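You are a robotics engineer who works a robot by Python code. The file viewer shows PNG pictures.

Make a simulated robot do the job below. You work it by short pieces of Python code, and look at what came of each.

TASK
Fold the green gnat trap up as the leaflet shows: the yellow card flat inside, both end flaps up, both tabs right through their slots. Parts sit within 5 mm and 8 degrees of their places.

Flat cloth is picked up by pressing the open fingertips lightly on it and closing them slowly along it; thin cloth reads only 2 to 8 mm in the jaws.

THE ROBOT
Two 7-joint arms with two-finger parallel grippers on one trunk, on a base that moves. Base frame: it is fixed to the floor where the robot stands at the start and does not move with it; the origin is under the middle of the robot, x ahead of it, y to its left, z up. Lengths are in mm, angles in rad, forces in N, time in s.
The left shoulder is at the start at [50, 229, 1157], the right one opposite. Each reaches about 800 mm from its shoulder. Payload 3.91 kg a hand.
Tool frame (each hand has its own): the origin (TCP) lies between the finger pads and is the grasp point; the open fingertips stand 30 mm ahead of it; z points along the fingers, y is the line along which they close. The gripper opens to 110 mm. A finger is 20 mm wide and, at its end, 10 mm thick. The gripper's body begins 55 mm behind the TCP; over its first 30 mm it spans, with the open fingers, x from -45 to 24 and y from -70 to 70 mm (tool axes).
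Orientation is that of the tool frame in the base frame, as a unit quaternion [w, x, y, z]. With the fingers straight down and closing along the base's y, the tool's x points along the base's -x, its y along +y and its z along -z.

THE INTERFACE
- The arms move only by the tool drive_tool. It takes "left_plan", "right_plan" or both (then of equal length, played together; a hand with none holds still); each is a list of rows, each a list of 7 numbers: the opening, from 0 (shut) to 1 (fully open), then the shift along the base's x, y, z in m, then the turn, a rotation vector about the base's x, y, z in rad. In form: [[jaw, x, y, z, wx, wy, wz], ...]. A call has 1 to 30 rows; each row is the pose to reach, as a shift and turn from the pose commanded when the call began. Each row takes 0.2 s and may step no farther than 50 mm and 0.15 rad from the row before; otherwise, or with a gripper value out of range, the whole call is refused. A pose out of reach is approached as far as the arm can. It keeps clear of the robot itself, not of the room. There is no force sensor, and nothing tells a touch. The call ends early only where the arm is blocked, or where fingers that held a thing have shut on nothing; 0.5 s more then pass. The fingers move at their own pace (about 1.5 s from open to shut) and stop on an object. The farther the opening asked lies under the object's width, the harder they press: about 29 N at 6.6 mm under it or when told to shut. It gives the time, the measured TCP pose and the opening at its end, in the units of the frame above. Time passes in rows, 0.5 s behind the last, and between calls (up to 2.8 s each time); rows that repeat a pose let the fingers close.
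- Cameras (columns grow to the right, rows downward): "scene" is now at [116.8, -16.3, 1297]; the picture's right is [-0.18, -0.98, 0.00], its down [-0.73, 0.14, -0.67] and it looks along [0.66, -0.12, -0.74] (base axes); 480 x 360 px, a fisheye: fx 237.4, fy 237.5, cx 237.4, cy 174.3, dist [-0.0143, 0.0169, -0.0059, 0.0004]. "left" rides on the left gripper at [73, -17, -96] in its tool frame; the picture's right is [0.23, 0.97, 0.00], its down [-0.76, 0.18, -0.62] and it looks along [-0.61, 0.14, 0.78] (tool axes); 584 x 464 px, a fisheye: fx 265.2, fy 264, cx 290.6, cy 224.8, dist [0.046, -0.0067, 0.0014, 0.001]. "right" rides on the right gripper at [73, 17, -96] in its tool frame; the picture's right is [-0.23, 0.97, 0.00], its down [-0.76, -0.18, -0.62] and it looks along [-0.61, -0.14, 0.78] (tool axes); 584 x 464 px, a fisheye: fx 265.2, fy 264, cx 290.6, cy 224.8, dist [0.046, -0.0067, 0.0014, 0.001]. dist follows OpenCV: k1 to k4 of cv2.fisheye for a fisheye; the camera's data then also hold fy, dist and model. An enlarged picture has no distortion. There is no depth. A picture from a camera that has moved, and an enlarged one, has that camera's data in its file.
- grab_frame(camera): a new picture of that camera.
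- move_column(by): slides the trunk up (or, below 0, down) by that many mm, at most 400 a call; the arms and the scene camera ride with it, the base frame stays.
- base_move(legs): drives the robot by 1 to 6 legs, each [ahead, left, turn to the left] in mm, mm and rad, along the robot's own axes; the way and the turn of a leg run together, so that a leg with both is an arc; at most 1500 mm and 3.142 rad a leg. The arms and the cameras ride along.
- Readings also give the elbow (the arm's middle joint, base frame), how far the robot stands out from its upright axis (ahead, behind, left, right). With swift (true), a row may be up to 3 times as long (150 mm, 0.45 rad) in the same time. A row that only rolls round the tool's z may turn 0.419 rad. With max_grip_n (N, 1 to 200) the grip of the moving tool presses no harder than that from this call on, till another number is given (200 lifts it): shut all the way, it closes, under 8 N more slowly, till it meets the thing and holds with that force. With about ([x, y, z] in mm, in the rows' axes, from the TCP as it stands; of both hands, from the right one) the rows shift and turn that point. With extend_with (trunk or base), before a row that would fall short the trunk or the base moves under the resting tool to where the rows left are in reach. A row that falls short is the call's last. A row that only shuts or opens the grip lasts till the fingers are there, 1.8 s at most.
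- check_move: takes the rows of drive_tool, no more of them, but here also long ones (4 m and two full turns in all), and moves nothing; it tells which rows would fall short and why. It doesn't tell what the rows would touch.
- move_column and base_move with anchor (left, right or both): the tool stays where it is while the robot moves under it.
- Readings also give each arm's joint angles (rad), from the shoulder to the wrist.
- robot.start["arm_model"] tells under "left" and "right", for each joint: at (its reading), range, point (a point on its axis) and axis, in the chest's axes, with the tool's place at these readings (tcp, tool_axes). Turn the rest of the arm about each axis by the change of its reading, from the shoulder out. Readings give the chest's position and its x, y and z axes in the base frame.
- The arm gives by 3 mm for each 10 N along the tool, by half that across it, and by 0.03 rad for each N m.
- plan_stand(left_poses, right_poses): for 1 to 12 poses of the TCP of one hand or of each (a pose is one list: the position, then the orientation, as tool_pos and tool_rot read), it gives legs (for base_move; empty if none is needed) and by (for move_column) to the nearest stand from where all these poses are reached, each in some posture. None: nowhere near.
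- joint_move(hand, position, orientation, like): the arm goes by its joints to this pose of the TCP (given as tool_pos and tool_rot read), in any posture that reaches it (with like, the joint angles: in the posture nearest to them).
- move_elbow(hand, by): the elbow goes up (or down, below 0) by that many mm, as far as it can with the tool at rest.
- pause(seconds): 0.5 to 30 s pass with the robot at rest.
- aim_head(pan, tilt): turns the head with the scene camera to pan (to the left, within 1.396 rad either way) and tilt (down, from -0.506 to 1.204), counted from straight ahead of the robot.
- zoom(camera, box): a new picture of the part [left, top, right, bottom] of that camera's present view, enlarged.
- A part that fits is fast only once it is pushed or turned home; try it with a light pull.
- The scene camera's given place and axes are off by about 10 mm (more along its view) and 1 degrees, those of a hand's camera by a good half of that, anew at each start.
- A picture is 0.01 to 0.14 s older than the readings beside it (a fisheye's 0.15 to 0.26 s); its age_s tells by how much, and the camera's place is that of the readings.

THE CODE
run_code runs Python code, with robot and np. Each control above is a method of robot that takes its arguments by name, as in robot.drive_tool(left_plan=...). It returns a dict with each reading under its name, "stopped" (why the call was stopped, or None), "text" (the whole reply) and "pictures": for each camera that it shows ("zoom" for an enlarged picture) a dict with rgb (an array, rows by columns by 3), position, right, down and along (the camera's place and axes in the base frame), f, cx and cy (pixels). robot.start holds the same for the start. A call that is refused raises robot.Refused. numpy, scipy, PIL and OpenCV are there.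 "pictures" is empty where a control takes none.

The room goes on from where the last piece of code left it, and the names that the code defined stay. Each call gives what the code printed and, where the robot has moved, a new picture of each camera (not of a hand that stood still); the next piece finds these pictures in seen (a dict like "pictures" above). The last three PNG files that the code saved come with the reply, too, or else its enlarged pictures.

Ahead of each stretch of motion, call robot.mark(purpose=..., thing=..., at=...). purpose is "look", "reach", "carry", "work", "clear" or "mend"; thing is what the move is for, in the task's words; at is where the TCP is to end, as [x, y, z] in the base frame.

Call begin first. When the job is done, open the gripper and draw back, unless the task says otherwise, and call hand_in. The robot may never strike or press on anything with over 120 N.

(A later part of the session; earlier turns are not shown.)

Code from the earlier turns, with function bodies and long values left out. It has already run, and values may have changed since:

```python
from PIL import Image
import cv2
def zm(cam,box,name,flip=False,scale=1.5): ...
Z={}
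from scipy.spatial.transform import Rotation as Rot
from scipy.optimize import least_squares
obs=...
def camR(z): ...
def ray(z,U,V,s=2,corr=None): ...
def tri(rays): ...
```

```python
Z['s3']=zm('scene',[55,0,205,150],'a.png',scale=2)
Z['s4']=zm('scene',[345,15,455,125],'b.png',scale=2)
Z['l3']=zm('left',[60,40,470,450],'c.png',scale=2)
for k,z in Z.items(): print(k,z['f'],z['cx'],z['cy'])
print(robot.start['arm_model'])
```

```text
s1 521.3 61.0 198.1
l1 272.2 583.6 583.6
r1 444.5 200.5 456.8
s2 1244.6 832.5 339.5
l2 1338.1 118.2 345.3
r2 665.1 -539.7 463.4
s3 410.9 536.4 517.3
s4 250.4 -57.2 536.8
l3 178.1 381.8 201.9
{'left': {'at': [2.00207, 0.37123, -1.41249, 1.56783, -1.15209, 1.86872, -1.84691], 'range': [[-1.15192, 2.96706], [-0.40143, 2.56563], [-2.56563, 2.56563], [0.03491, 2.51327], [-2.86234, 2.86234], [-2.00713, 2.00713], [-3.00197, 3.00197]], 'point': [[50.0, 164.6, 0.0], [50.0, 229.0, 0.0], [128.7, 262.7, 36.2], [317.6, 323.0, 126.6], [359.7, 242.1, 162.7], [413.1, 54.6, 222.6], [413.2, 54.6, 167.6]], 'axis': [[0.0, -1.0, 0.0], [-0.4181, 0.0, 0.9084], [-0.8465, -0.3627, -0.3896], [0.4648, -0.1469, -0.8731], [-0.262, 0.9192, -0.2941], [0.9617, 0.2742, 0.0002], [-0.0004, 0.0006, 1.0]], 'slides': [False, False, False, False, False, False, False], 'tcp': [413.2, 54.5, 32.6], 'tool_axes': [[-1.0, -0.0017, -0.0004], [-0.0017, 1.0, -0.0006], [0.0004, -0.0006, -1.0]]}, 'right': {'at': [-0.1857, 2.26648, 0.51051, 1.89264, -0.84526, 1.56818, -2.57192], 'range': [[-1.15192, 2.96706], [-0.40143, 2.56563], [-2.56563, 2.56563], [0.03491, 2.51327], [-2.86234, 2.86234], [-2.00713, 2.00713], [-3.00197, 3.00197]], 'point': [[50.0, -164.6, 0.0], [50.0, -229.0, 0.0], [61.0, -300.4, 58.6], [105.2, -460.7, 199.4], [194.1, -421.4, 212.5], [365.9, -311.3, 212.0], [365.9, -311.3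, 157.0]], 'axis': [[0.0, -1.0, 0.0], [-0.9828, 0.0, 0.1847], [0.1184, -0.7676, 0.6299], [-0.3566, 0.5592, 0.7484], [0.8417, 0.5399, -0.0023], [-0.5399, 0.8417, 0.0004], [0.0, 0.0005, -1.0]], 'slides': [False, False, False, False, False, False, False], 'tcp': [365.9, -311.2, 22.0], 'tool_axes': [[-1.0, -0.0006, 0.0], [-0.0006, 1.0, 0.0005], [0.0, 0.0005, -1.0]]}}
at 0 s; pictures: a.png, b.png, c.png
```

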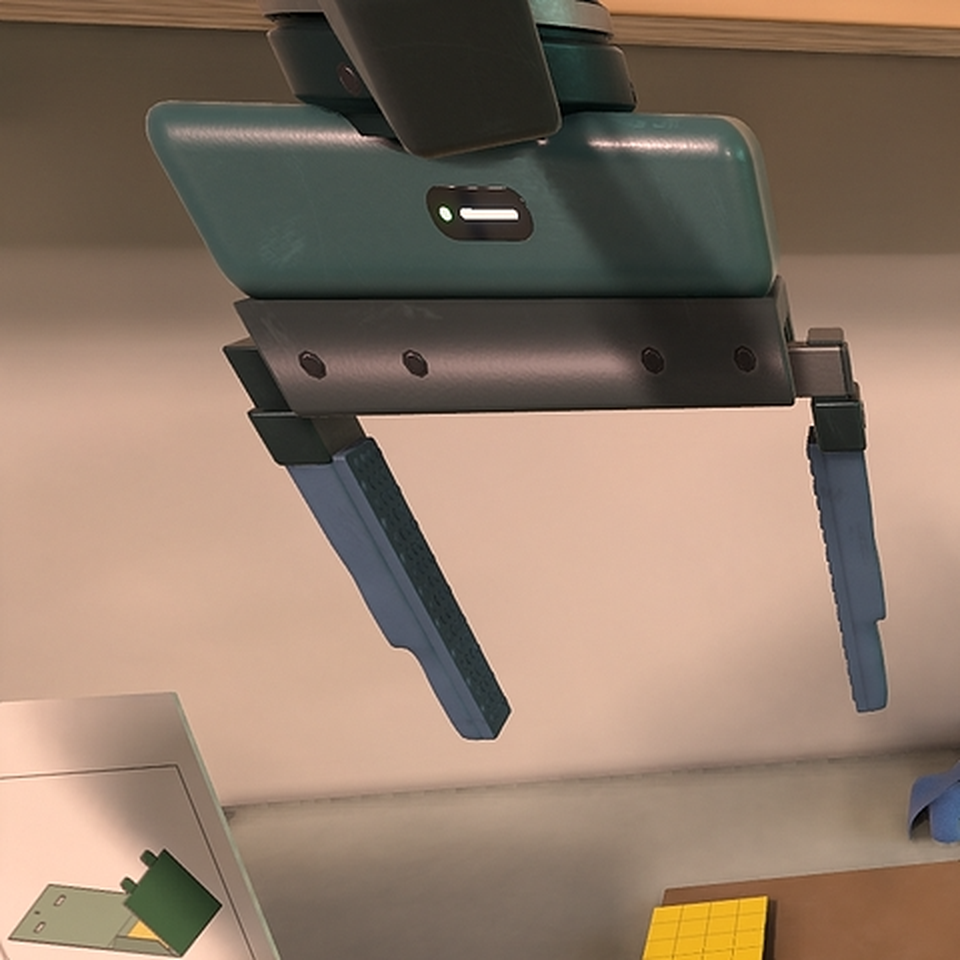

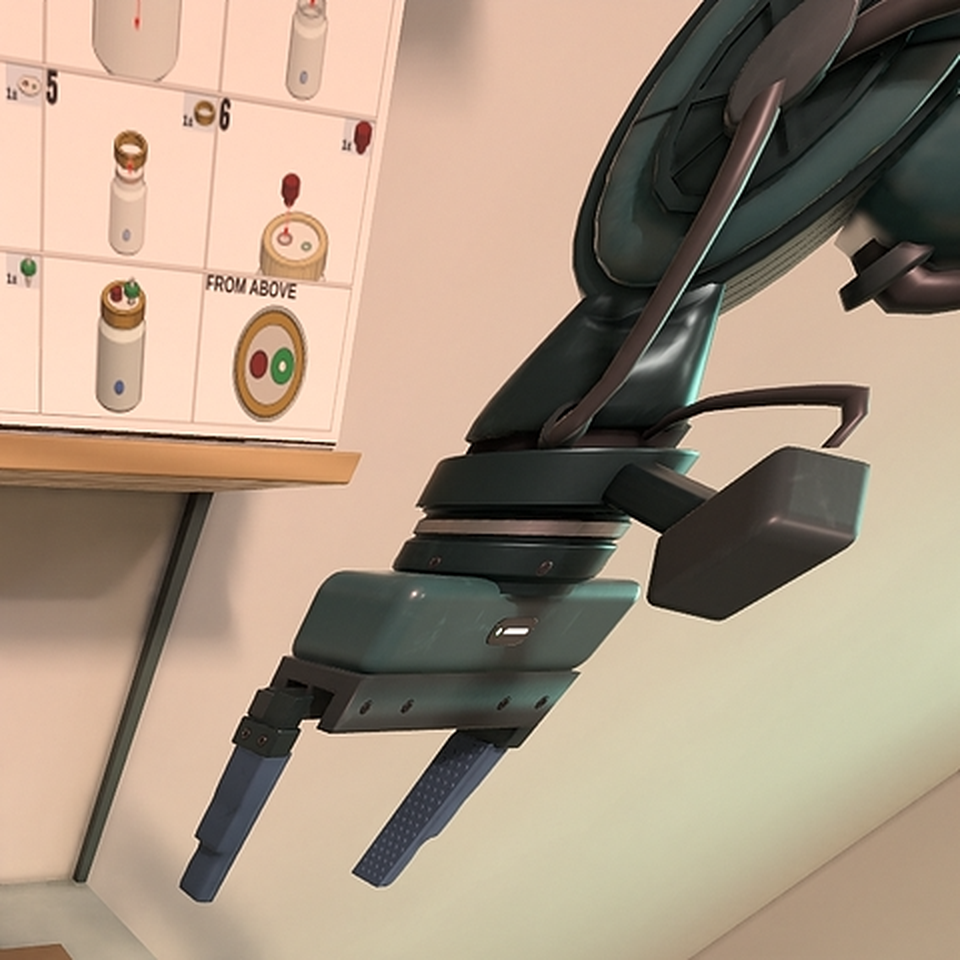

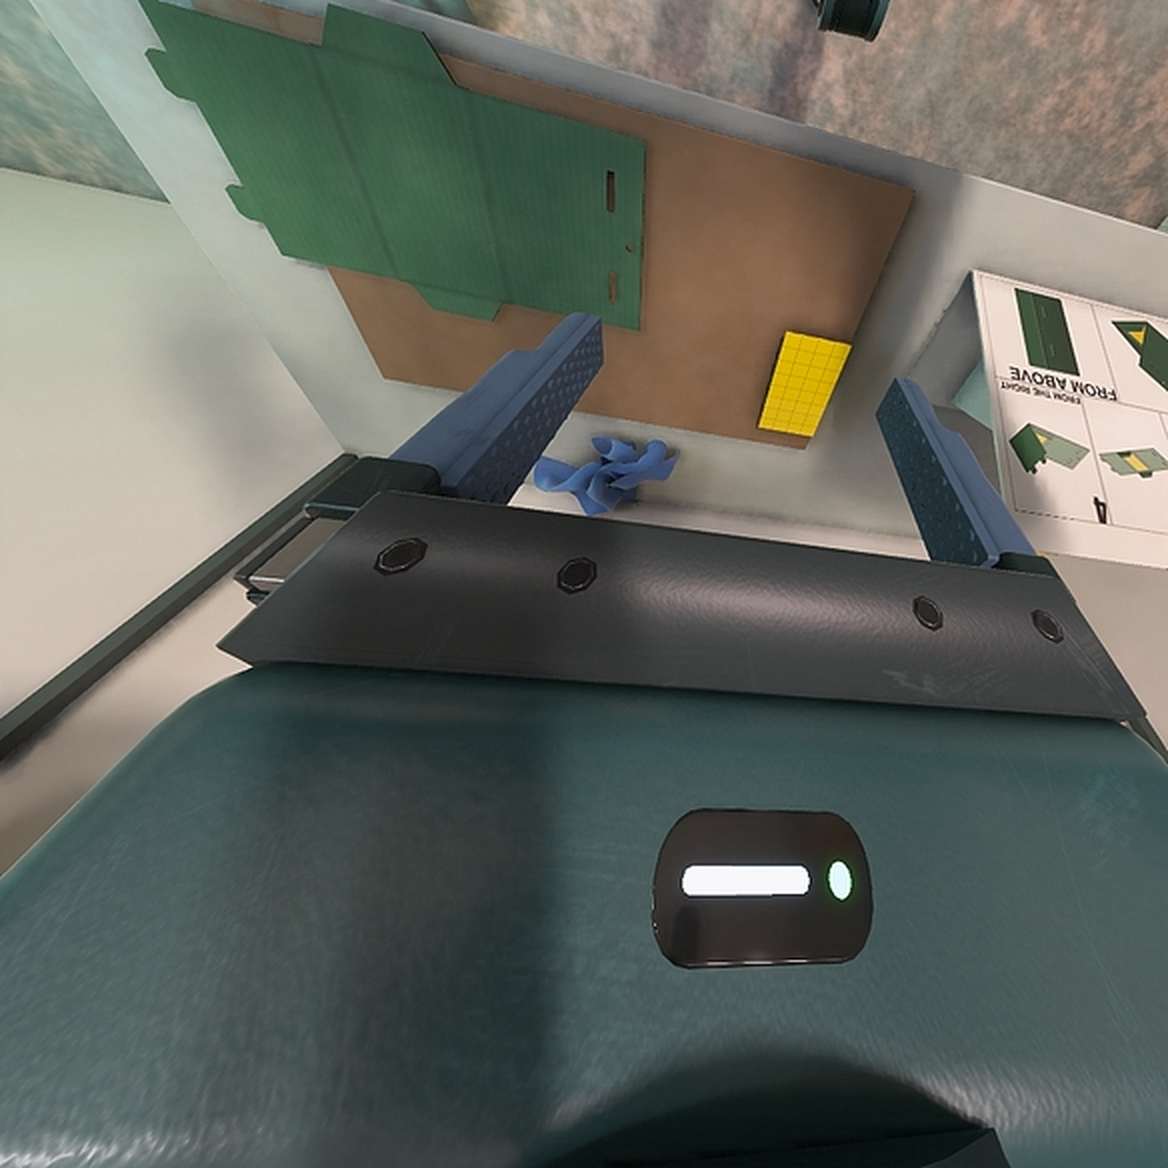

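```python
Z['r3']=zm('right',[110,40,520,450],'a.png',scale=2)
Z['l4']=zm('left',[140,60,420,340],'b.png',scale=2)
Z['s5']=zm('scene',[352,40,432,120],'c.png',scale=2)
```

```text
at 0 s; pictures: a.png, b.png, c.png
```

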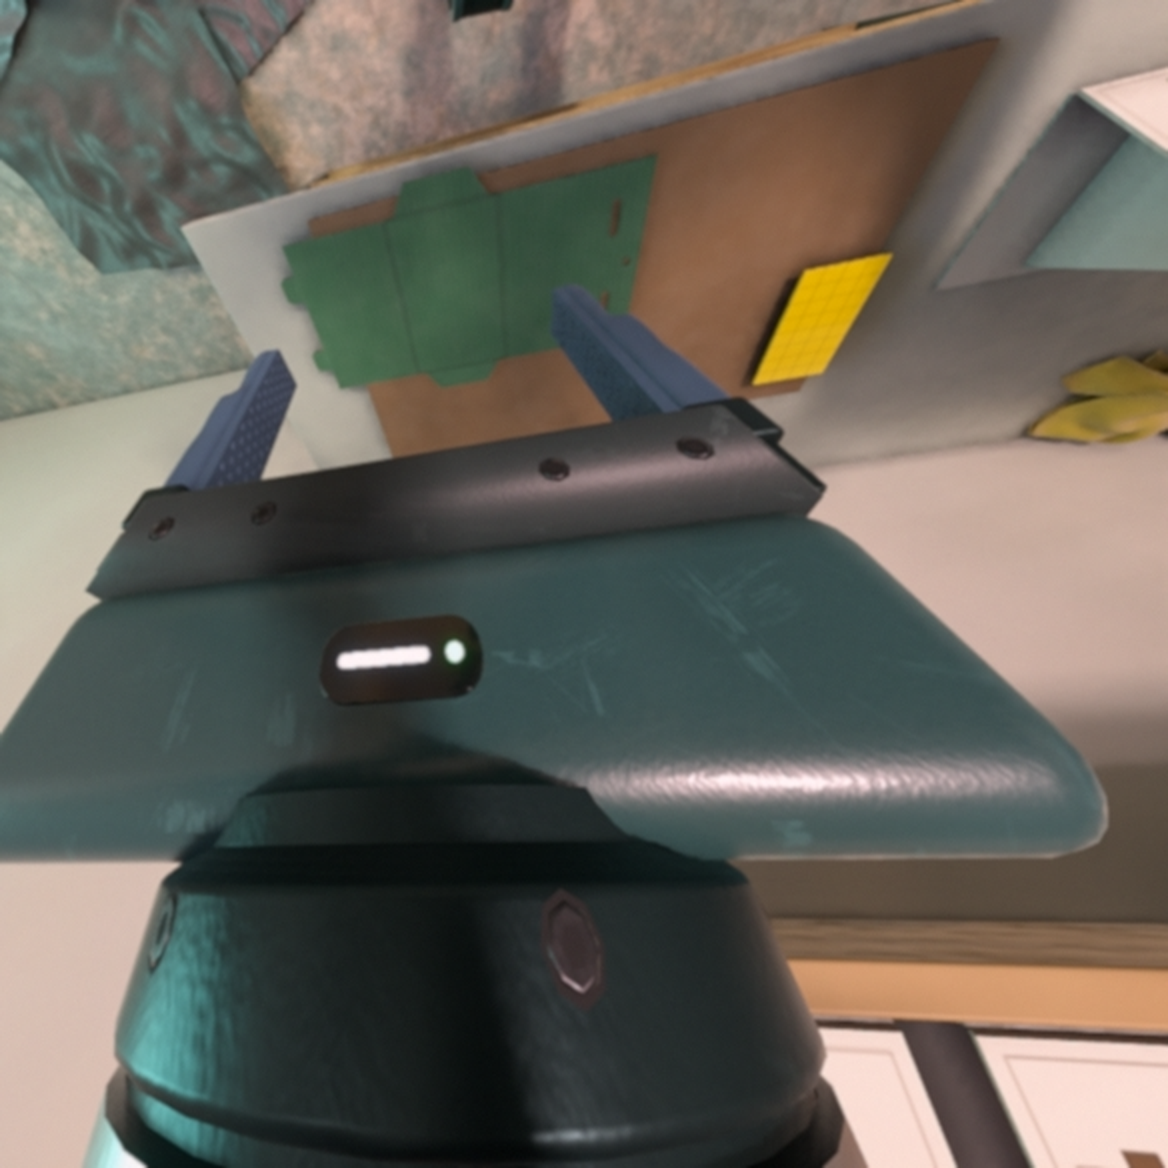

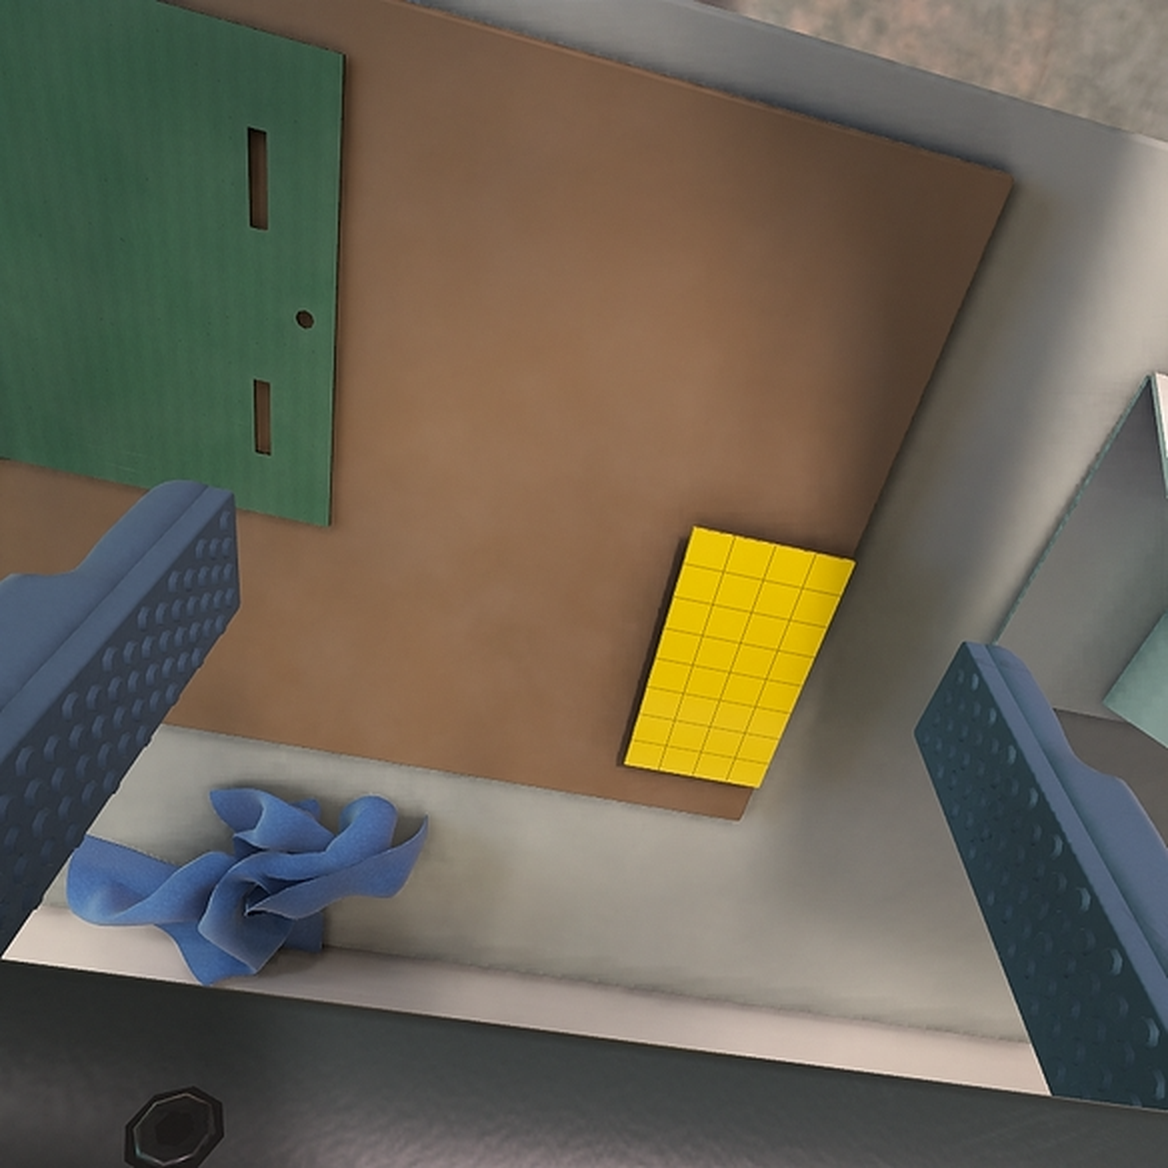

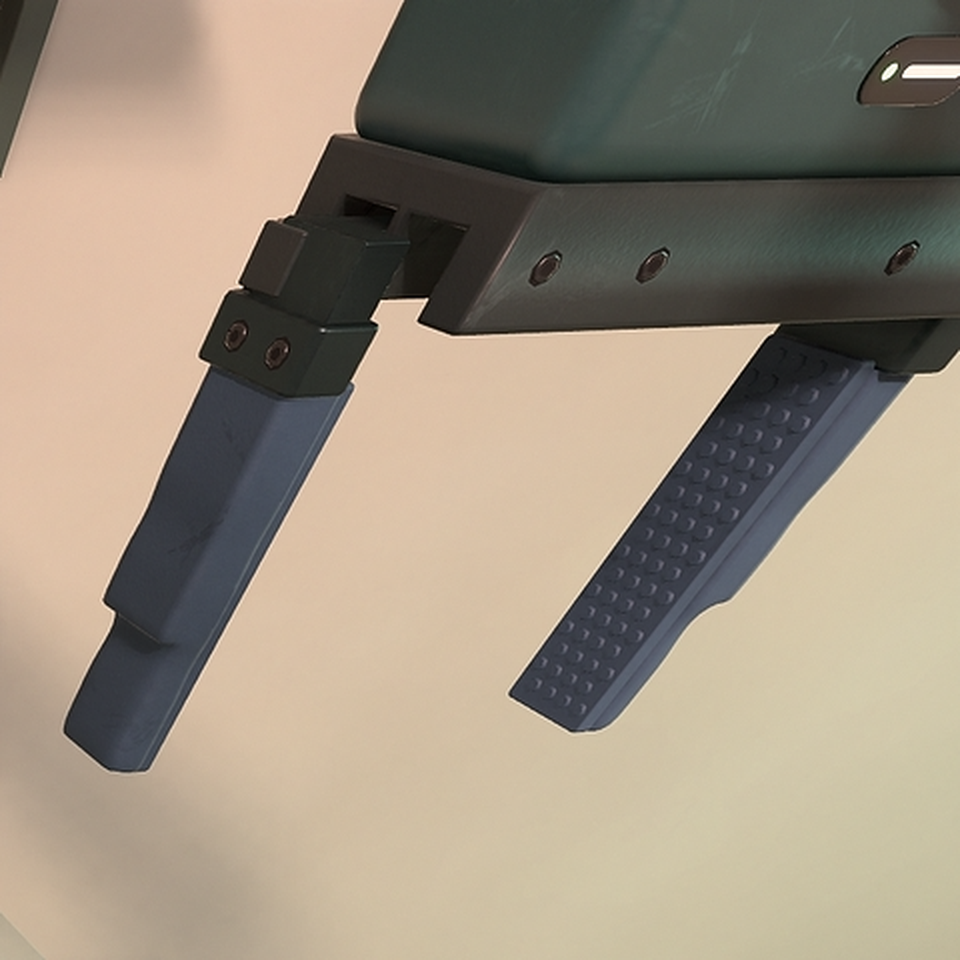

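```python
def q2R(q): return Rot.from_quat([q[1],q[2],q[3],q[0]]).as_matrix()
def R2q(R):
    q=Rot.from_matrix(R).as_quat(); return [float(q[3]),float(q[0]),float(q[1]),float(q[2])]
S=robot.start
P0={h:(np.array(S[h+'_tool_pos']),q2R(S[h+'_tool_rot'])) for h in ('left','right')}
def proj(z,X,s=2,corr=None):
    R=camR(z); p=np.array(z['position'],float)
    if corr is not None:
        p=p+R@corr[:3]; R=R@Rot.from_rotvec(corr[3:]).as_matrix()
    c=(np.asarray(X)-p)@R
    u=c[...,0]/c[...,2]*z['f']+z['cx']; v=c[...,1]/c[...,2]*z['f']+z['cy']
    return np.stack([(u+.5)*s-.5,(v+.5)*s-.5],-1)
obs['BNL']={'l4':(1012,180),'r3':(998,41)}
obs['SFL']['l4']=(329,526); obs['SNL']['l4']=(343,55); obs['hole']['l4']=(305,319)
tobs=[ # hand pose, feature, image, uv
(P0['left'],('tip',1,-1,110),'l4',(234,493)),(P0['left'],('tip',-1,-1,110),'l4',(240,606)),(P0['left'],('tip',1,1,110),'l4',(967,643)),(P0['left'],('tip',-1,1,110),'l4',(915,735)),
(P0['left'],('tip',1,1,110),'s3',(495,739)),(P0['left'],('tip',-1,1,110),'s3',(511,711)),(P0['left'],('tip',1,-1,110),'s3',(857,711)),
(P0['left'],('sc',0,1),'s3',(313,364)),(P0['left'],('sc',1,1),'s3',(415,363)),(P0['left'],('sc',1,-1),'s3',(653,360)),(P0['left'],('sc',0,-1),'s3',(745,359)),
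(P0['left'],('sc',0,1),'l3',(1047,626)),(P0['left'],('sc',1,1),'l3',(928,613)),(P0['left'],('sc',1,-1),'l3',(577,575)),(P0['left'],('sc',0,-1),'l3',(400,556)),
(P0['left'],('led',),'s3',(446,213)),(P0['left'],('led',),'l3',(840,880)),
(P0['right'],('tip',1,-1,110),'r1',(91,782)),(P0['right'],('tip',-1,-1,110),'r1',(137,870)),(P0['right'],('tip',1,1,110),'r1',(776,632)),(P0['right'],('tip',-1,1,110),'r1',(771,745)),
(P0['right'],('tip',-1,-1,110),'s5',(509,695)),(P0['right'],('tip',1,-1,110),'s5',(574,731)),
(P0['right'],('sc',0,1),'s5',(547,268)),(P0['right'],('sc',1,1),'s5',(654,264)),(P0['right'],('sc',1,-1),'s5',(903,257)),(P0['right'],('sc',0,-1),'s4',(543,703)),
(P0['right'],('sc',0,1),'r3',(695,448)),(P0['right'],('sc',1,1),'r3',(554,468)),(P0['right'],('sc',1,-1),'r3',(264,513)),(P0['right'],('sc',0,-1),'r3',(161,528)),
(P0['right'],('led',),'s5',(889,72)),(P0['right'],('led',),'r3',(455,651)),
]
def feat(f,g):
    if f[0]=='tip': return np.array([f[1]*g[0],f[2]*(f[3]/2+g[1]),g[2]])
    if f[0]=='sc': return np.array([g[3],f[2]*g[4+f[1]],g[6]])
    return g[7:10]
def bundle(verbose=True):
    names=list(obs)
    X0=np.array([tri([ray(Z[k],*uv) for k,uv in obs[n].items()])[0] for n in names])
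    g0=np.array([9.5,0,30,20,52,28,-62,24,8,-95.])
    x0=np.r_[np.zeros(18),g0,X0.ravel()]
    ci={'s':0,'l':1,'r':2}
    grp=lambda n: 'c' if n[0]=='c' else 'B' if n[0]=='B' else 'x' if n[0]=='x' else 'g'
    def res(x):
        C=x[:18].reshape(3,6); g=x[18:28]; X=x[28:].reshape(-1,3); r=[]
        for i,n in enumerate(names):
            for k,uv in obs[n].items():
                r+=list((proj(Z[k],X[i],corr=C[ci[k[0]]])-uv)/max(1.5,Z[k]['f']*2*0.0012))
        for (p,R),f,k,uv in tobs:
            r+=list((proj(Z[k],p+R@feat(f,g),corr=C[ci[k[0]]])-uv)/3)
        for G in 'cBg':
            zz=X[[grp(n)==G for n in names],2]; r+=list((zz-zz.mean())/0.5)
        r+=list(C[0]/[8,8,12,.015,.015,.015])+list(C[1]/[4,4,6,.008,.008,.008])+list(C[2]/[4,4,6,.008,.008,.008])
        r+=[(g[0]-9.5)/1,g[1]/0.5,(g[2]-30)/0.5]
        return np.array(r)
    sol=least_squares(res,x0,loss='soft_l1',x_scale='jac')
    x=sol.x; C=x[:18].reshape(3,6)
    cov=np.linalg.inv(sol.jac.T@sol.jac); sd=np.sqrt(np.diag(cov))
    if verbose:
        print('rms',np.sqrt((sol.fun**2).mean()),'max',abs(sol.fun).max())
        for c in C: print(c[:3],np.degrees(c[3:]).round(2).tolist())
        print(x[18:28])
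        for n,X,s in zip(names,x[28:].reshape(-1,3),sd[28:].reshape(-1,3)): print(n,X,s)
    return {'s':C[0],'l':C[1],'r':C[2]},dict(zip(names,x[28:].reshape(-1,3))),x[18:28]
CORR,PT,G=bundle()
```

```text
rms 0.4808447708614357 max 2.031606169913213
[ 1.7 -7.6 13.1] [0.12, 0.68, -0.42]
[ 6.9 -3.1  5.7] [0.56, -0.02, 0.05]
[-5.5  7.5 -2.7] [0.2, 0.59, 0.22]
[  9.6   1.   30.   24.1  45.7  25.1 -64.3  25.4   6.2 -88.2]
SFL [575.7 -64.2 864.5] [1.6 0.7 1.3]
SNL [376.  -62.7 864.4] [1.  0.5 1.3]
TFR [ 570.8 -452.2  864.5] [1.7 1.3 1.3]
TNR [ 372.3 -450.5  864.5] [1.1 1.1 1.3]
hole [475.6 -76.4 864.5] [1.2 0.5 1.3]
NF_L [ 344.5 -241.4  864.5] [0.9 0.7 1.3]
NF_R [ 343.4 -307.1  864.6] [0.9 0.7 1.3]
NF_L0 [ 373.1 -223.9  864.4] [1.  0.7 1.3]
NF_R0 [ 372.5 -324.9  864.5] [1.  0.8 1.3]
FF_L [ 604.2 -242.2  864.6] [1.8 0.9 1.3]
FF_R [ 602.9 -309.6  864.4] [1.7 1.  1.3]
FF_L0 [ 574.9 -226.2  864.5] [1.5 0.8 1.3]
FF_R0 [ 573.9 -326.7  864.4] [1.6 1.  1.3]
sN1 [443.2 -91.8 864.6] [1.1 0.5 1.3]
sN2 [443.  -98.5 864.6] [1.1 0.6 1.3]
sN3 [407.7 -98.4 864.6] [1.1 0.5 1.3]
sN4 [408.1 -91.3 864.4] [1.1 0.5 1.3]
sF1 [543.6 -92.6 864.6] [1.8 0.9 1.3]
sF2 [543.3 -99.8 864.6] [1.7 0.8 1.3]
sF3 [507.8 -99.1 864.5] [1.3 0.6 1.3]
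sF4 [507.8 -92.  864.5] [1.3 0.6 1.3]
BNR [ 355.7 -413.4  861.6] [1.  1.2 1.6]
BFR [ 733.5 -414.   861.6] [2.9 2.1 1.8]
BFL [734.5 205.4 861.7] [2.5 1.3 1.7]
cFL [688.1 201.8 878.7] [2.2 1.2 1.7]
cFR [687.9 116.7 878.7] [2.1 1.  1.7]
cNR [527.5 115.6 878.2] [1.5 0.8 1.6]
cNL [527.3 200.7 878.6] [1.6 1.  1.7]
BNL [356.  203.3 861.5] [1.2 1.2 1.8]
at 0 s; pictures: none, as the robot has not moved
```

```python
def onz(z,U,V,h,corr,s=2):
    p,d=ray(z,U,V,s,corr); return p+d*(h-p[2])/d[2]
def ortho(z,corr,h,xr,yr,res=3,grid=20):
    xs=np.arange(xr[1],xr[0],-1/res); ys=np.arange(yr[1],yr[0],-1/res)
    Y,X=np.meshgrid(ys,xs)
    uv=proj(z,np.stack([X,Y,np.full_like(X,h)],-1),s=1,corr=corr).astype(np.float32)
    im=cv2.remap(np.ascontiguousarray(z['rgb']),uv[...,0],uv[...,1],cv2.INTER_CUBIC)
    if grid:
        for x in range(int(np.ceil(xr[0]/grid)*grid),int(xr[1]),grid):
            v=int(round((xr[1]-x)*res)); cv2.line(im,(0,v),(12,v),(255,255,255),1); cv2.putText(im,str(x),(14,v+4),0,0.4,(255,255,255),1)
        for y in range(int(np.ceil(yr[0]/grid)*grid),int(yr[1]),grid):
            u=int(round((yr[1]-y)*res)); cv2.line(im,(u,0),(u,12),(255,255,255),1); cv2.putText(im,str(y),(u-16,24),0,0.4,(255,255,255),1)
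    return im
Z['l5']=zm('left',[15,25,160,175],None)
Z['s6']=zm('scene',[270,130,385,230],None)
o1=ortho(Z['l5'],CORR['l'],864.5,(300,630),(-500,-190),res=3.5)
o2=ortho(Z['s6'],CORR['s'],864.5,(300,630),(-500,-190),res=3.5)
Image.fromarray(o1).save('a.png');Image.fromarray(o2).save('b.png')
Z['s7']=zm('scene',[335,180,390,235],'c.png',scale=2)
for k in ('l5','s6','r1'):
    o=ortho(Z[k],CORR[k[0]],864.5,(300,630),(-500,-190),res=4,grid=0)[...,1].astype(float)
    for xa,xb in((385,430),(450,500),(520,560)):
        pr=o[(630-xb)*4:(630-xa)*4].mean(0); pr=pr-cv2.GaussianBlur(pr[None],(0,0),20)[0]; pr=cv2.GaussianBlur(pr[None],(0,0),5)[0]; ys=-190-np.arange(len(pr))/4
        print(k,xa,xb,[ys[(ys>a)&(ys<b)][pr[(ys>a)&(ys<b)].argmin()] for a,b in((-230,-205),(-345,-320))])
    pr=o[:,(-190+240)*4:(-190+310)*4].mean(1); pr=pr-cv2.GaussianBlur(pr[None],(0,0),20)[0]; xs=630-np.arange(len(pr))/4
    print([xs[(xs>a)&(xs<b)][pr[(xs>a)&(xs<b)].argmin()] for a,b in((360,385),(560,590))])
```

```text
l5 385 430 [np.float64(-216.0), np.float64(-335.75)]
l5 450 500 [np.float64(-216.75), np.float64(-335.75)]
l5 520 560 [np.float64(-217.25), np.float64(-337.0)]
[np.float64(373.0), np.float64(572.75)]
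s6 385 430 [np.float64(-215.5), np.float64(-335.25)]
s6 450 500 [np.float64(-216.25), np.float64(-335.0)]
s6 520 560 [np.float64(-216.25), np.float64(-336.0)]
[np.float64(372.75), np.float64(572.75)]
r1 385 430 [np.float64(-216.25), np.float64(-336.25)]
r1 450 500 [np.float64(-216.75), np.float64(-336.0)]
r1 520 560 [np.float64(-217.0), np.float64(-337.25)]
[np.float64(372.75), np.float64(572.25)]
at 0 s; pictures: a.png, b.png, c.png
```

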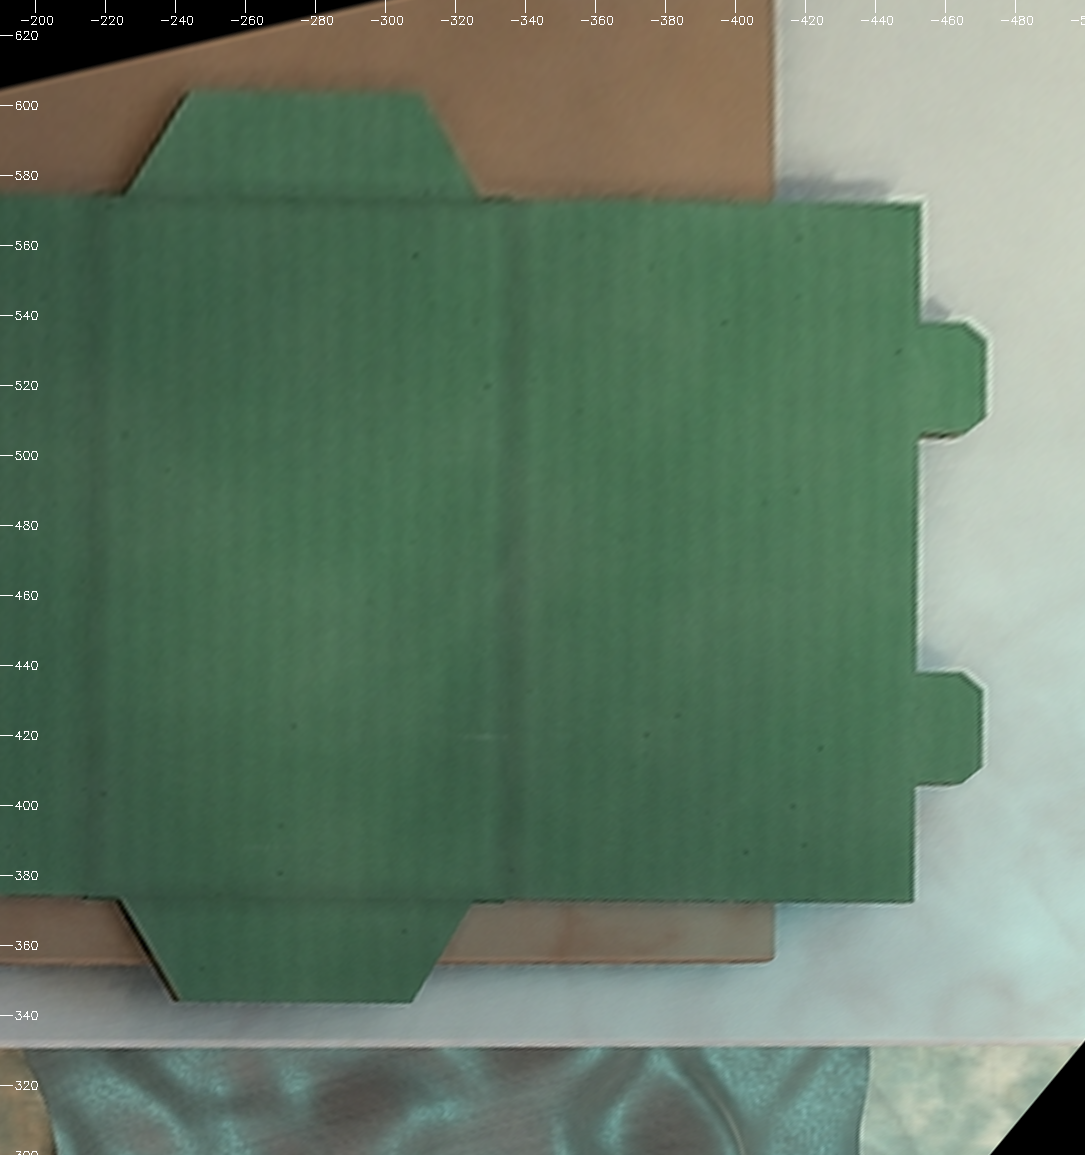

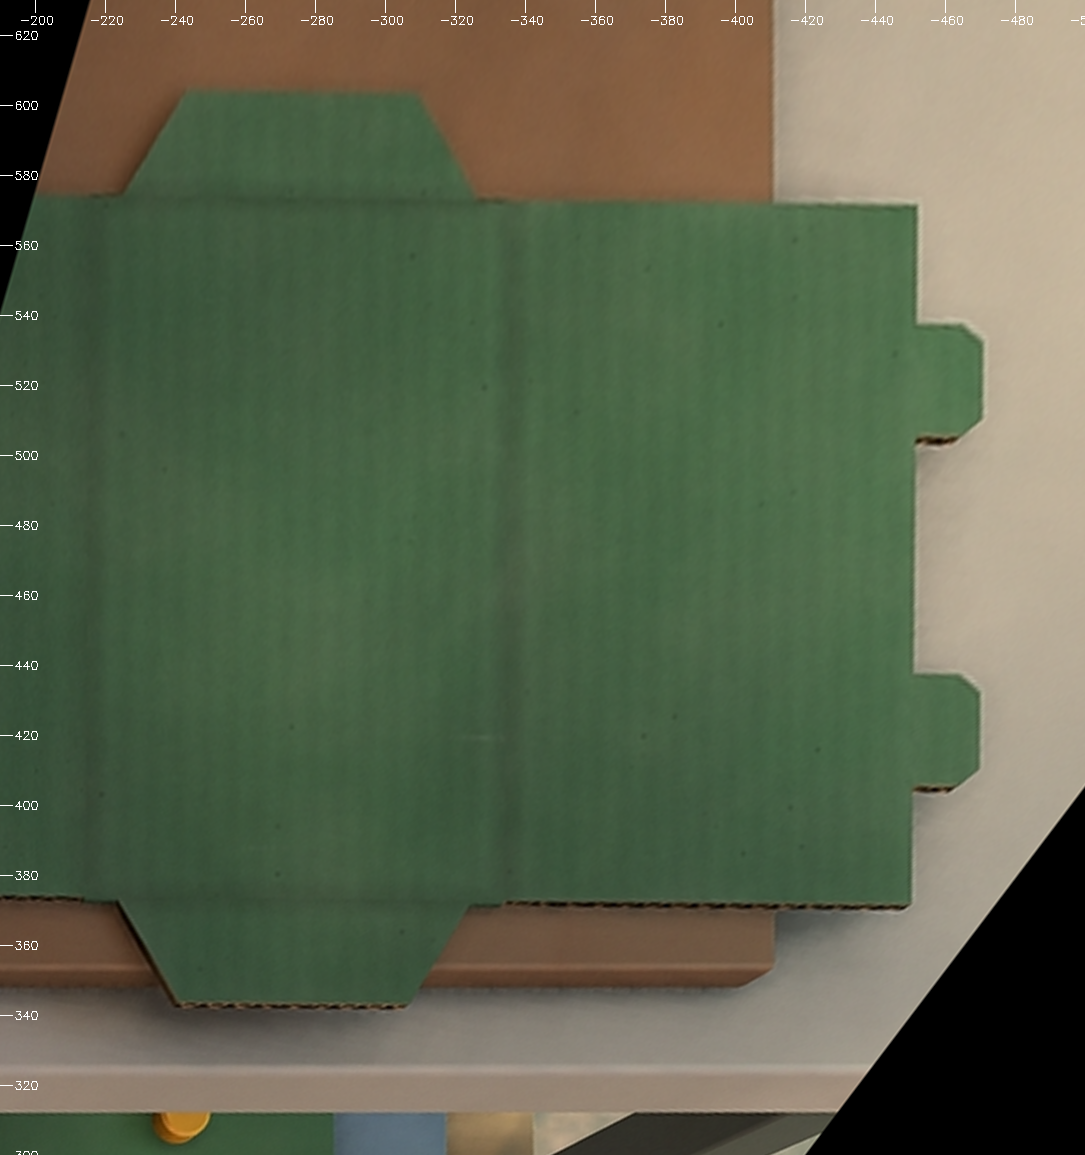

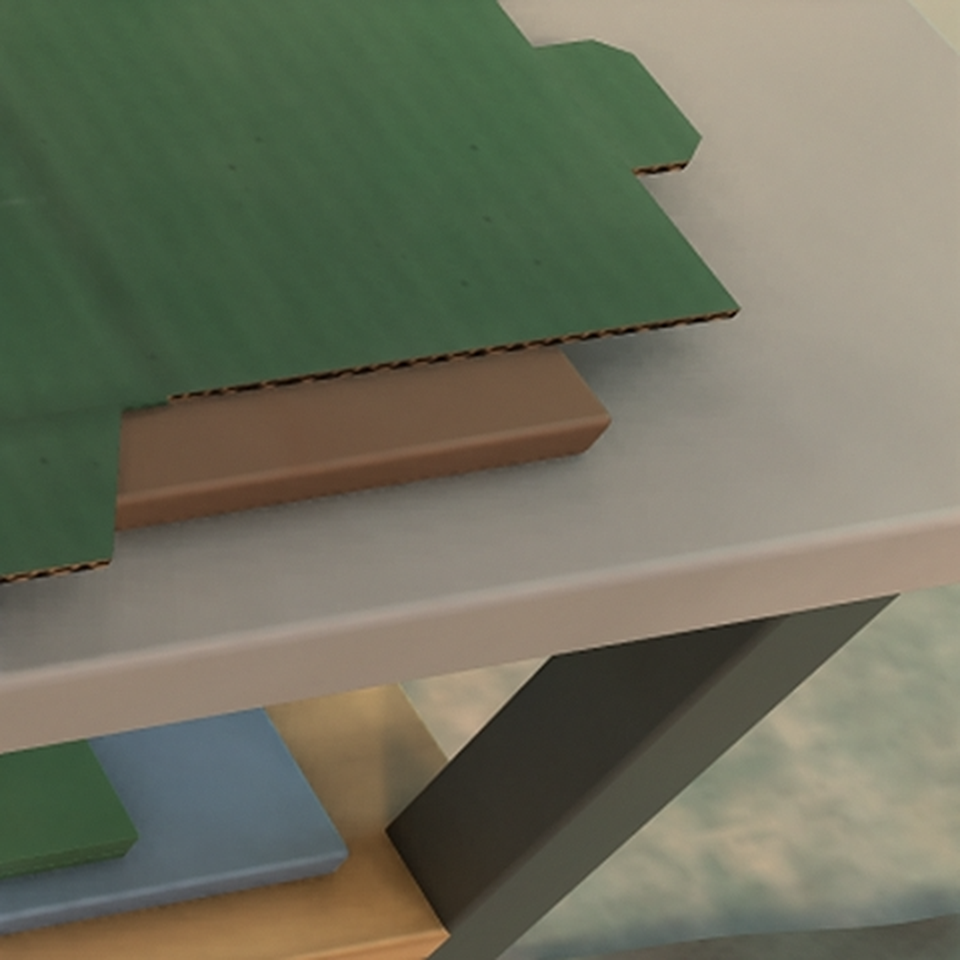

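```python
def projf(z,X,corr=None):
    R=camR(z); p=np.array(z['position'],float)
    if corr is not None:
        p=p+R@corr[:3]; R=R@Rot.from_rotvec(corr[3:]).as_matrix()
    c=(np.asarray(X)-p)@R
    rr=np.hypot(c[...,0],c[...,1])+1e-9; th=np.arctan2(rr,c[...,2]); k=z['dist']
    td=th*(1+k[0]*th**2+k[1]*th**4+k[2]*th**6+k[3]*th**8)
    return np.stack([z['cx']+z['f']*td*c[...,0]/rr,z['cy']+z['fy']*td*c[...,1]/rr],-1)
def orthof(z,corr,h,xr,yr,res=0.6,grid=100):
    xs=np.arange(xr[1],xr[0],-1/res); ys=np.arange(yr[1],yr[0],-1/res)
    Y,X=np.meshgrid(ys,xs)
    uv=projf(z,np.stack([X,Y,np.full_like(X,h)],-1),corr=corr).astype(np.float32)
    im=cv2.remap(np.ascontiguousarray(z['rgb']),uv[...,0],uv[...,1],cv2.INTER_CUBIC)
    for x in range(int(np.ceil(xr[0]/grid)*grid),int(xr[1]),grid):
        v=int(round((xr[1]-x)*res)); cv2.line(im,(0,v),(12,v),(255,255,255),1); cv2.putText(im,str(x),(14,v+4),0,0.4,(255,255,255),1)
    for y in range(int(np.ceil(yr[0]/grid)*grid),int(yr[1]),grid):
        u=int(round((yr[1]-y)*res)); cv2.line(im,(u,0),(u,12),(255,255,255),1); cv2.putText(im,str(y),(u-16,24),0,0.4,(255,255,255),1)
    return im
Image.fromarray(orthof(S['pictures']['right'],CORR['r'],0,(-400,800),(-1300,500))).save('a.png')
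Image.fromarray(orthof(S['pictures']['left'],CORR['l'],0,(-400,800),(-1300,500))).save('b.png')
for uv in [(1060,530),(975,490),(930,340),(710,403),(720,580),(700,145)]: print(uv,onz(Z['l1'],*uv,0,CORR['l']))
# shelf front edge
for k,uv in [('s4',(352,484)),('s4',(0,482)),('r3',(800,960)),('r3',(1160,968))]:
    p,d=ray(Z[k],*uv,2,CORR[k[0]]); print(k,[p+d*(x-p[0])/d[0] for x in (600,700,800)])
down=[0,0,1,0]
print(robot.plan_stand(left_poses=[[608,159,904]+down,[473,-276,895]+down],right_poses=[[610,-276,892]+down,[340,-276,892]+down])['text'])
```

```text
(1060, 530) [ 125.8 -179.4    0. ]
(975, 490) [ 115.  -308.7    0. ]
(930, 340) [  -5.4 -370.4    0. ]
(710, 403) [ 119.5 -676.4    0. ]
(720, 580) [ 304.7 -708.6    0. ]
(700, 145) [ -83.3 -636.     0. ]
s4 [array([ 600. , -439.7, 1314.9]), array([ 700. , -529.1, 1319.7]), array([ 800. , -618.4, 1324.5])]
s4 [array([ 600. , -182.8, 1310.7]), array([ 700. , -217.3, 1314.6]), array([ 800. , -251.9, 1318.5])]
r3 [array([ 600. , -200.8, 1310.2]), array([ 700. , -168.1, 1319.9]), array([ 800. , -135.3, 1329.5])]
r3 [array([ 600. ,  -80.8, 1310.4]), array([ 700. ,   -8.8, 1320.1]), array([ 800. ,   63.2, 1329.8])]
legs: [[0.0, -150.0, 0.0]]
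by: -100.0
at 0 s; pictures: scene, a.png, b.png
```

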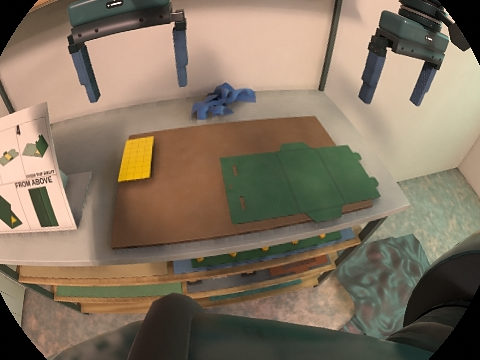

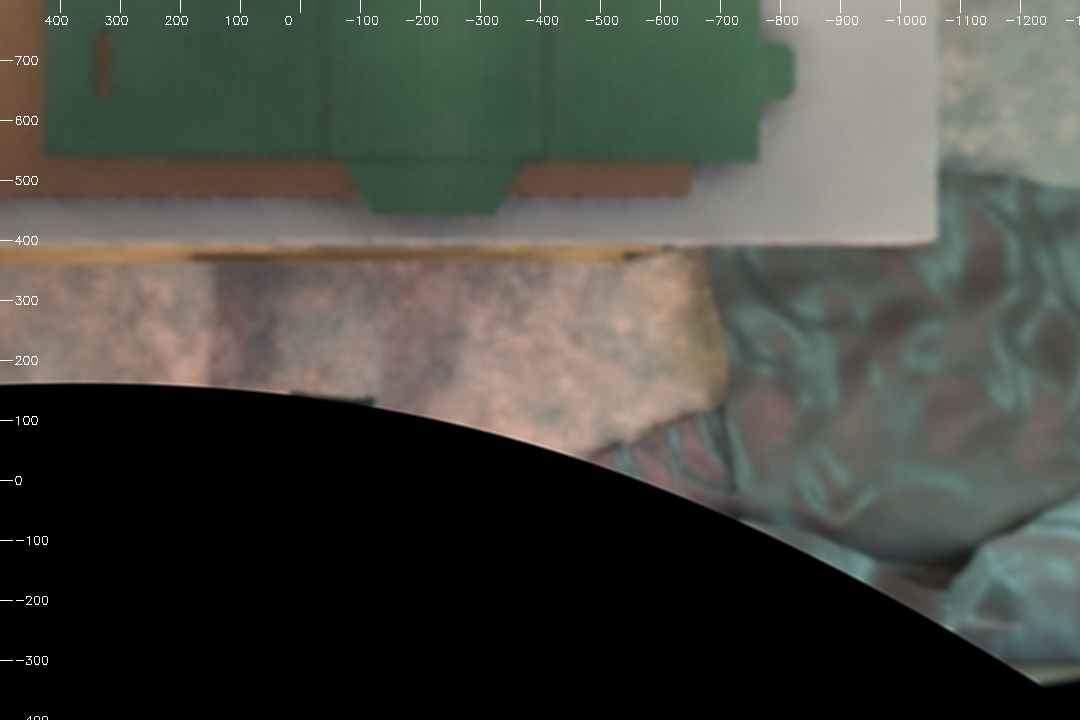

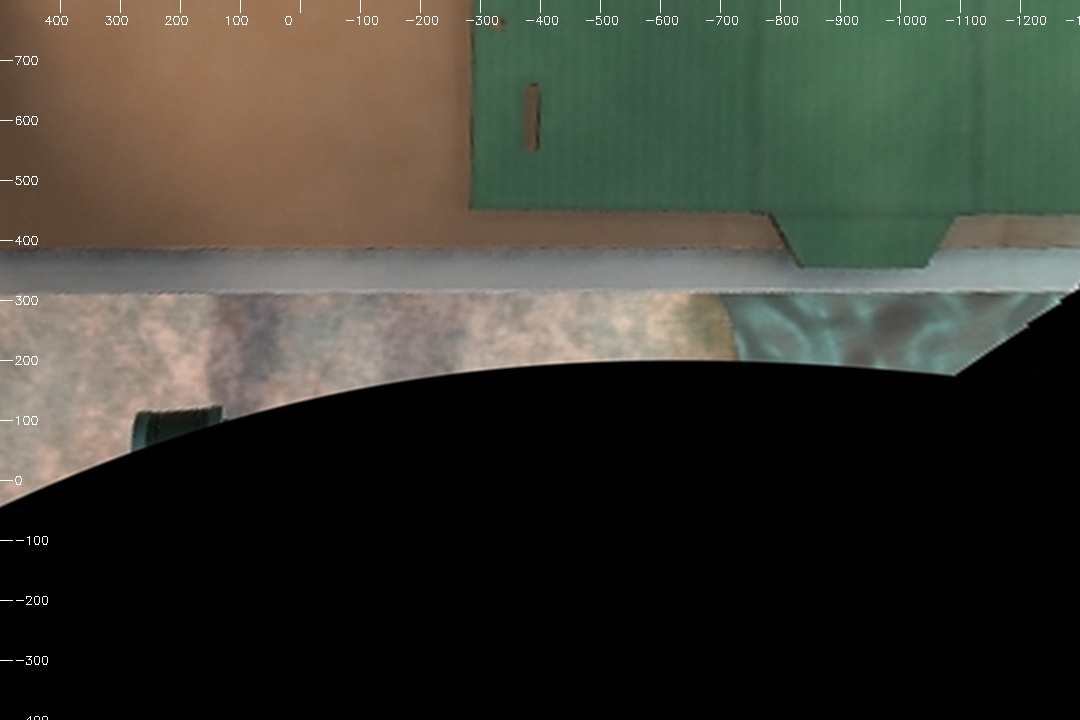

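```python
Z['lf']=zm('left',[60,0,330,200],'a.png',scale=1.5)
Z['rf']=zm('right',[90,0,480,60],'b.png',scale=1.5)
Z['sf']=zm('scene',[60,0,420,60],'c.png',scale=1.5)
```

```text
at 0 s; pictures: a.png, b.png, c.png
```

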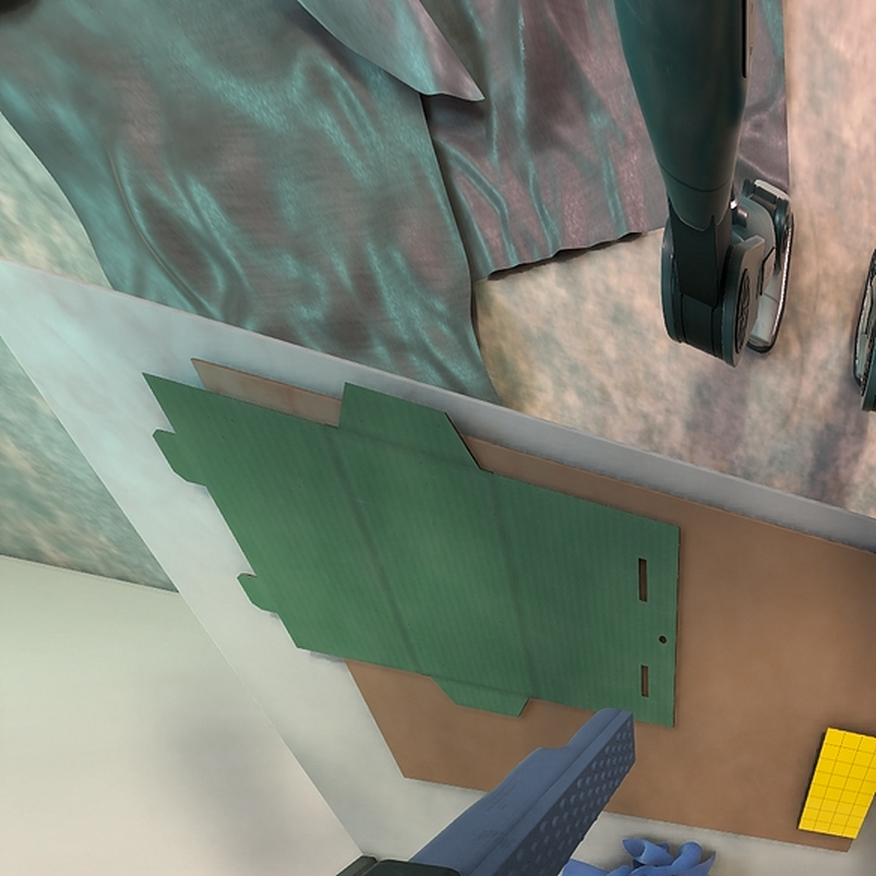

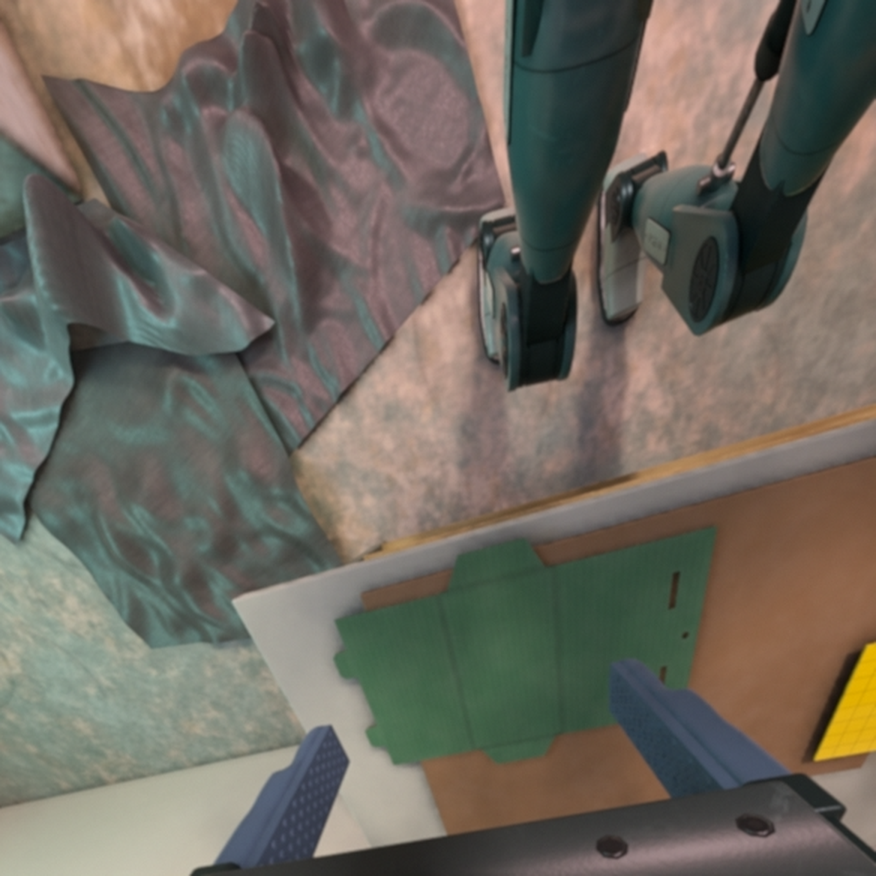

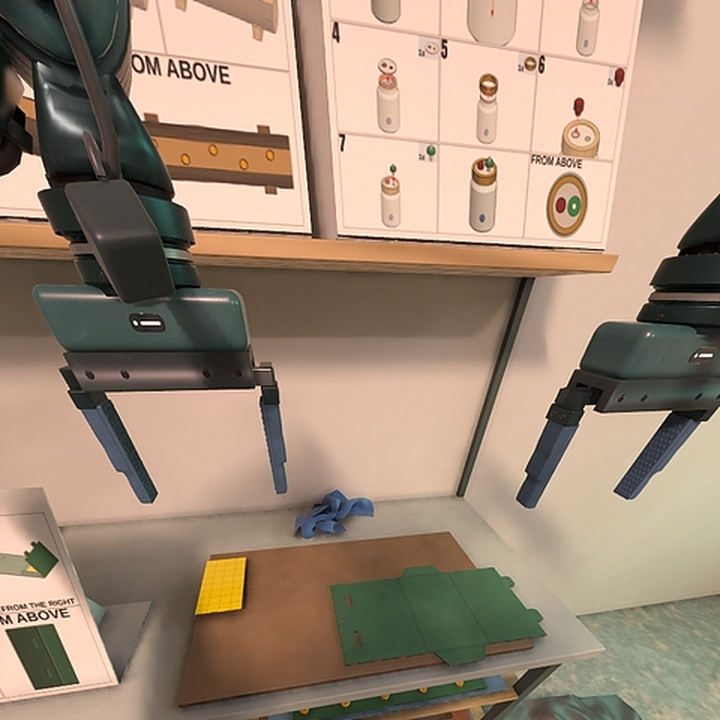

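```python
def rayf(z,u,v,corr=None):
    K=np.array([[z['f'],0,z['cx']],[0,z['fy'],z['cy']],[0,0,1.]])
    a=(u-z['cx'])/z['f']; b=(v-z['cy'])/z['fy']; td=np.hypot(a,b); k=z['dist']; th=td
    for _ in range(30): th=td/(1+k[0]*th**2+k[1]*th**4+k[2]*th**6+k[3]*th**8)
    d=np.array([a/td*np.sin(th),b/td*np.sin(th),np.cos(th)])
    R=camR(z); p=np.array(z['position'],float)
    if corr is not None:
        p=p+R@corr[:3]; R=R@Rot.from_rotvec(corr[3:]).as_matrix()
    return p,R@d
print('leaflet foot',tri([ray(Z['l3'],974,271,2,CORR['l']),ray(Z['r3'],1082,91,2,CORR['r'])]))
print('leaflet 4',tri([ray(Z['l3'],1102,510,2,CORR['l']),rayf(S['pictures']['scene'],18,130,CORR['s'])]))
p,d=ray(Z['s3'],178,693,2,CORR['s']); print('top corner',[p+d*(y-p[1])/d[1] for y in (280,300,320)])
print('table corner',tri([ray(Z['r3'],183,228,2,CORR['r']),rayf(S['pictures']['scene'],410.5,204.5,CORR['s'])]))
p,d=ray(Z['s7'],585,454,2,CORR['s']); print('board foot',p+d*(355.7-p[0])/d[0],p+d*(-413.4-p[1])/d[1], onz(Z['s7'],609,417,861.7,CORR['s']))
RD=np.diag([-1.,1,-1])
def Rx(a): return Rot.from_euler('x',a,degrees=True).as_matrix()
def Ry(a): return Rot.from_euler('y',a,degrees=True).as_matrix()
def Rz(a): return Rot.from_euler('z',a,degrees=True).as_matrix()
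CMD={'left':[np.array([412.8,54.2,1189.6]),RD.copy(),1.0],'right':[np.array([365.9,-311.3,1178.5]),RD.copy(),1.0]}
def rows(h,poses):
    p0,R0,_=CMD[h]
    return [[float(j)]+[float(v) for v in (np.array(p)-p0)/1000]+[float(v) for v in Rot.from_matrix(R@R0.T).as_rotvec()] for p,R,j in poses]
def chk(L=None,R=None,off=(0,0,0)):
    kw={}
    if L: kw['left_plan']=rows('left',[(np.array(p)+off,r,j) for p,r,j in L])
    if R: kw['right_plan']=rows('right',[(np.array(p)+off,r,j) for p,r,j in R])
    print(robot.check_move(**kw)['text'])
def tcp(pt,R,f): return np.array(pt,float)-R@np.array(f,float)
chk(L=[((608,159,960),RD,1),((608,159,904),RD,1)])
RH=Rx(-45)@Rz(90)@RD; print(RH)
ph=tcp((473,-228,864.5),RH,(-10,0,30)); print(ph)
off=np.array([-40,220,0])
Lw=[((473,-276,960),RD,1),((473,-276,895),RD,1),((473,-250,930),Rz(45)@RD,1)]+[(ph,RH,.6)]*7
Rw=[((406,-531,1178),RD,1)]*4+[((615,-276,950),RD,0),((615,-276,892),RD,0),((565,-276,915),RD,0),((500,-330,950),RD,0),((330,-276,888),RD,0),((380,-276,915),RD,0)]
chk(Lw,Rw,off)
```

```text
leaflet foot (array([413.5, 310.9, 856.4]), [np.float64(0.2591719237533818), np.float64(0.25917192375346493)])
leaflet 4 (array([ 537.3,  405.5, 1082.1]), [np.float64(0.04985459709254282), np.float64(0.04912929663290331)])
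top corner [array([ 527.9,  280. , 1130.3]), array([ 554.3,  300. , 1119.5]), array([ 580.7,  320. , 1108.7])]
table corner (array([ 331.6, -555.7,  847.3]), [np.float64(0.8751910511225792), np.float64(0.8750908875361545)])
board foot [ 355.7 -416.   848.4] [ 354.2 -413.4  851.3] [ 355.4 -413.4  861.7]
every row is in reach
[[-0.  -1.   0. ]
 [-0.7  0.  -0.7]
 [ 0.7 -0.  -0.7]]
[ 473.  -213.9  892.8]
right hand would fall short: row 5, 6, 7, 8, 9, 10 (row 5: joint 1, 2 at its end (1 is at the shoulder); short by 157.0 mm and 0.0 rad; another posture of the arm reaches the last pose; with extend_with the robot looks for a place from which the rows are in reach)
at 0 s; pictures: scene
```

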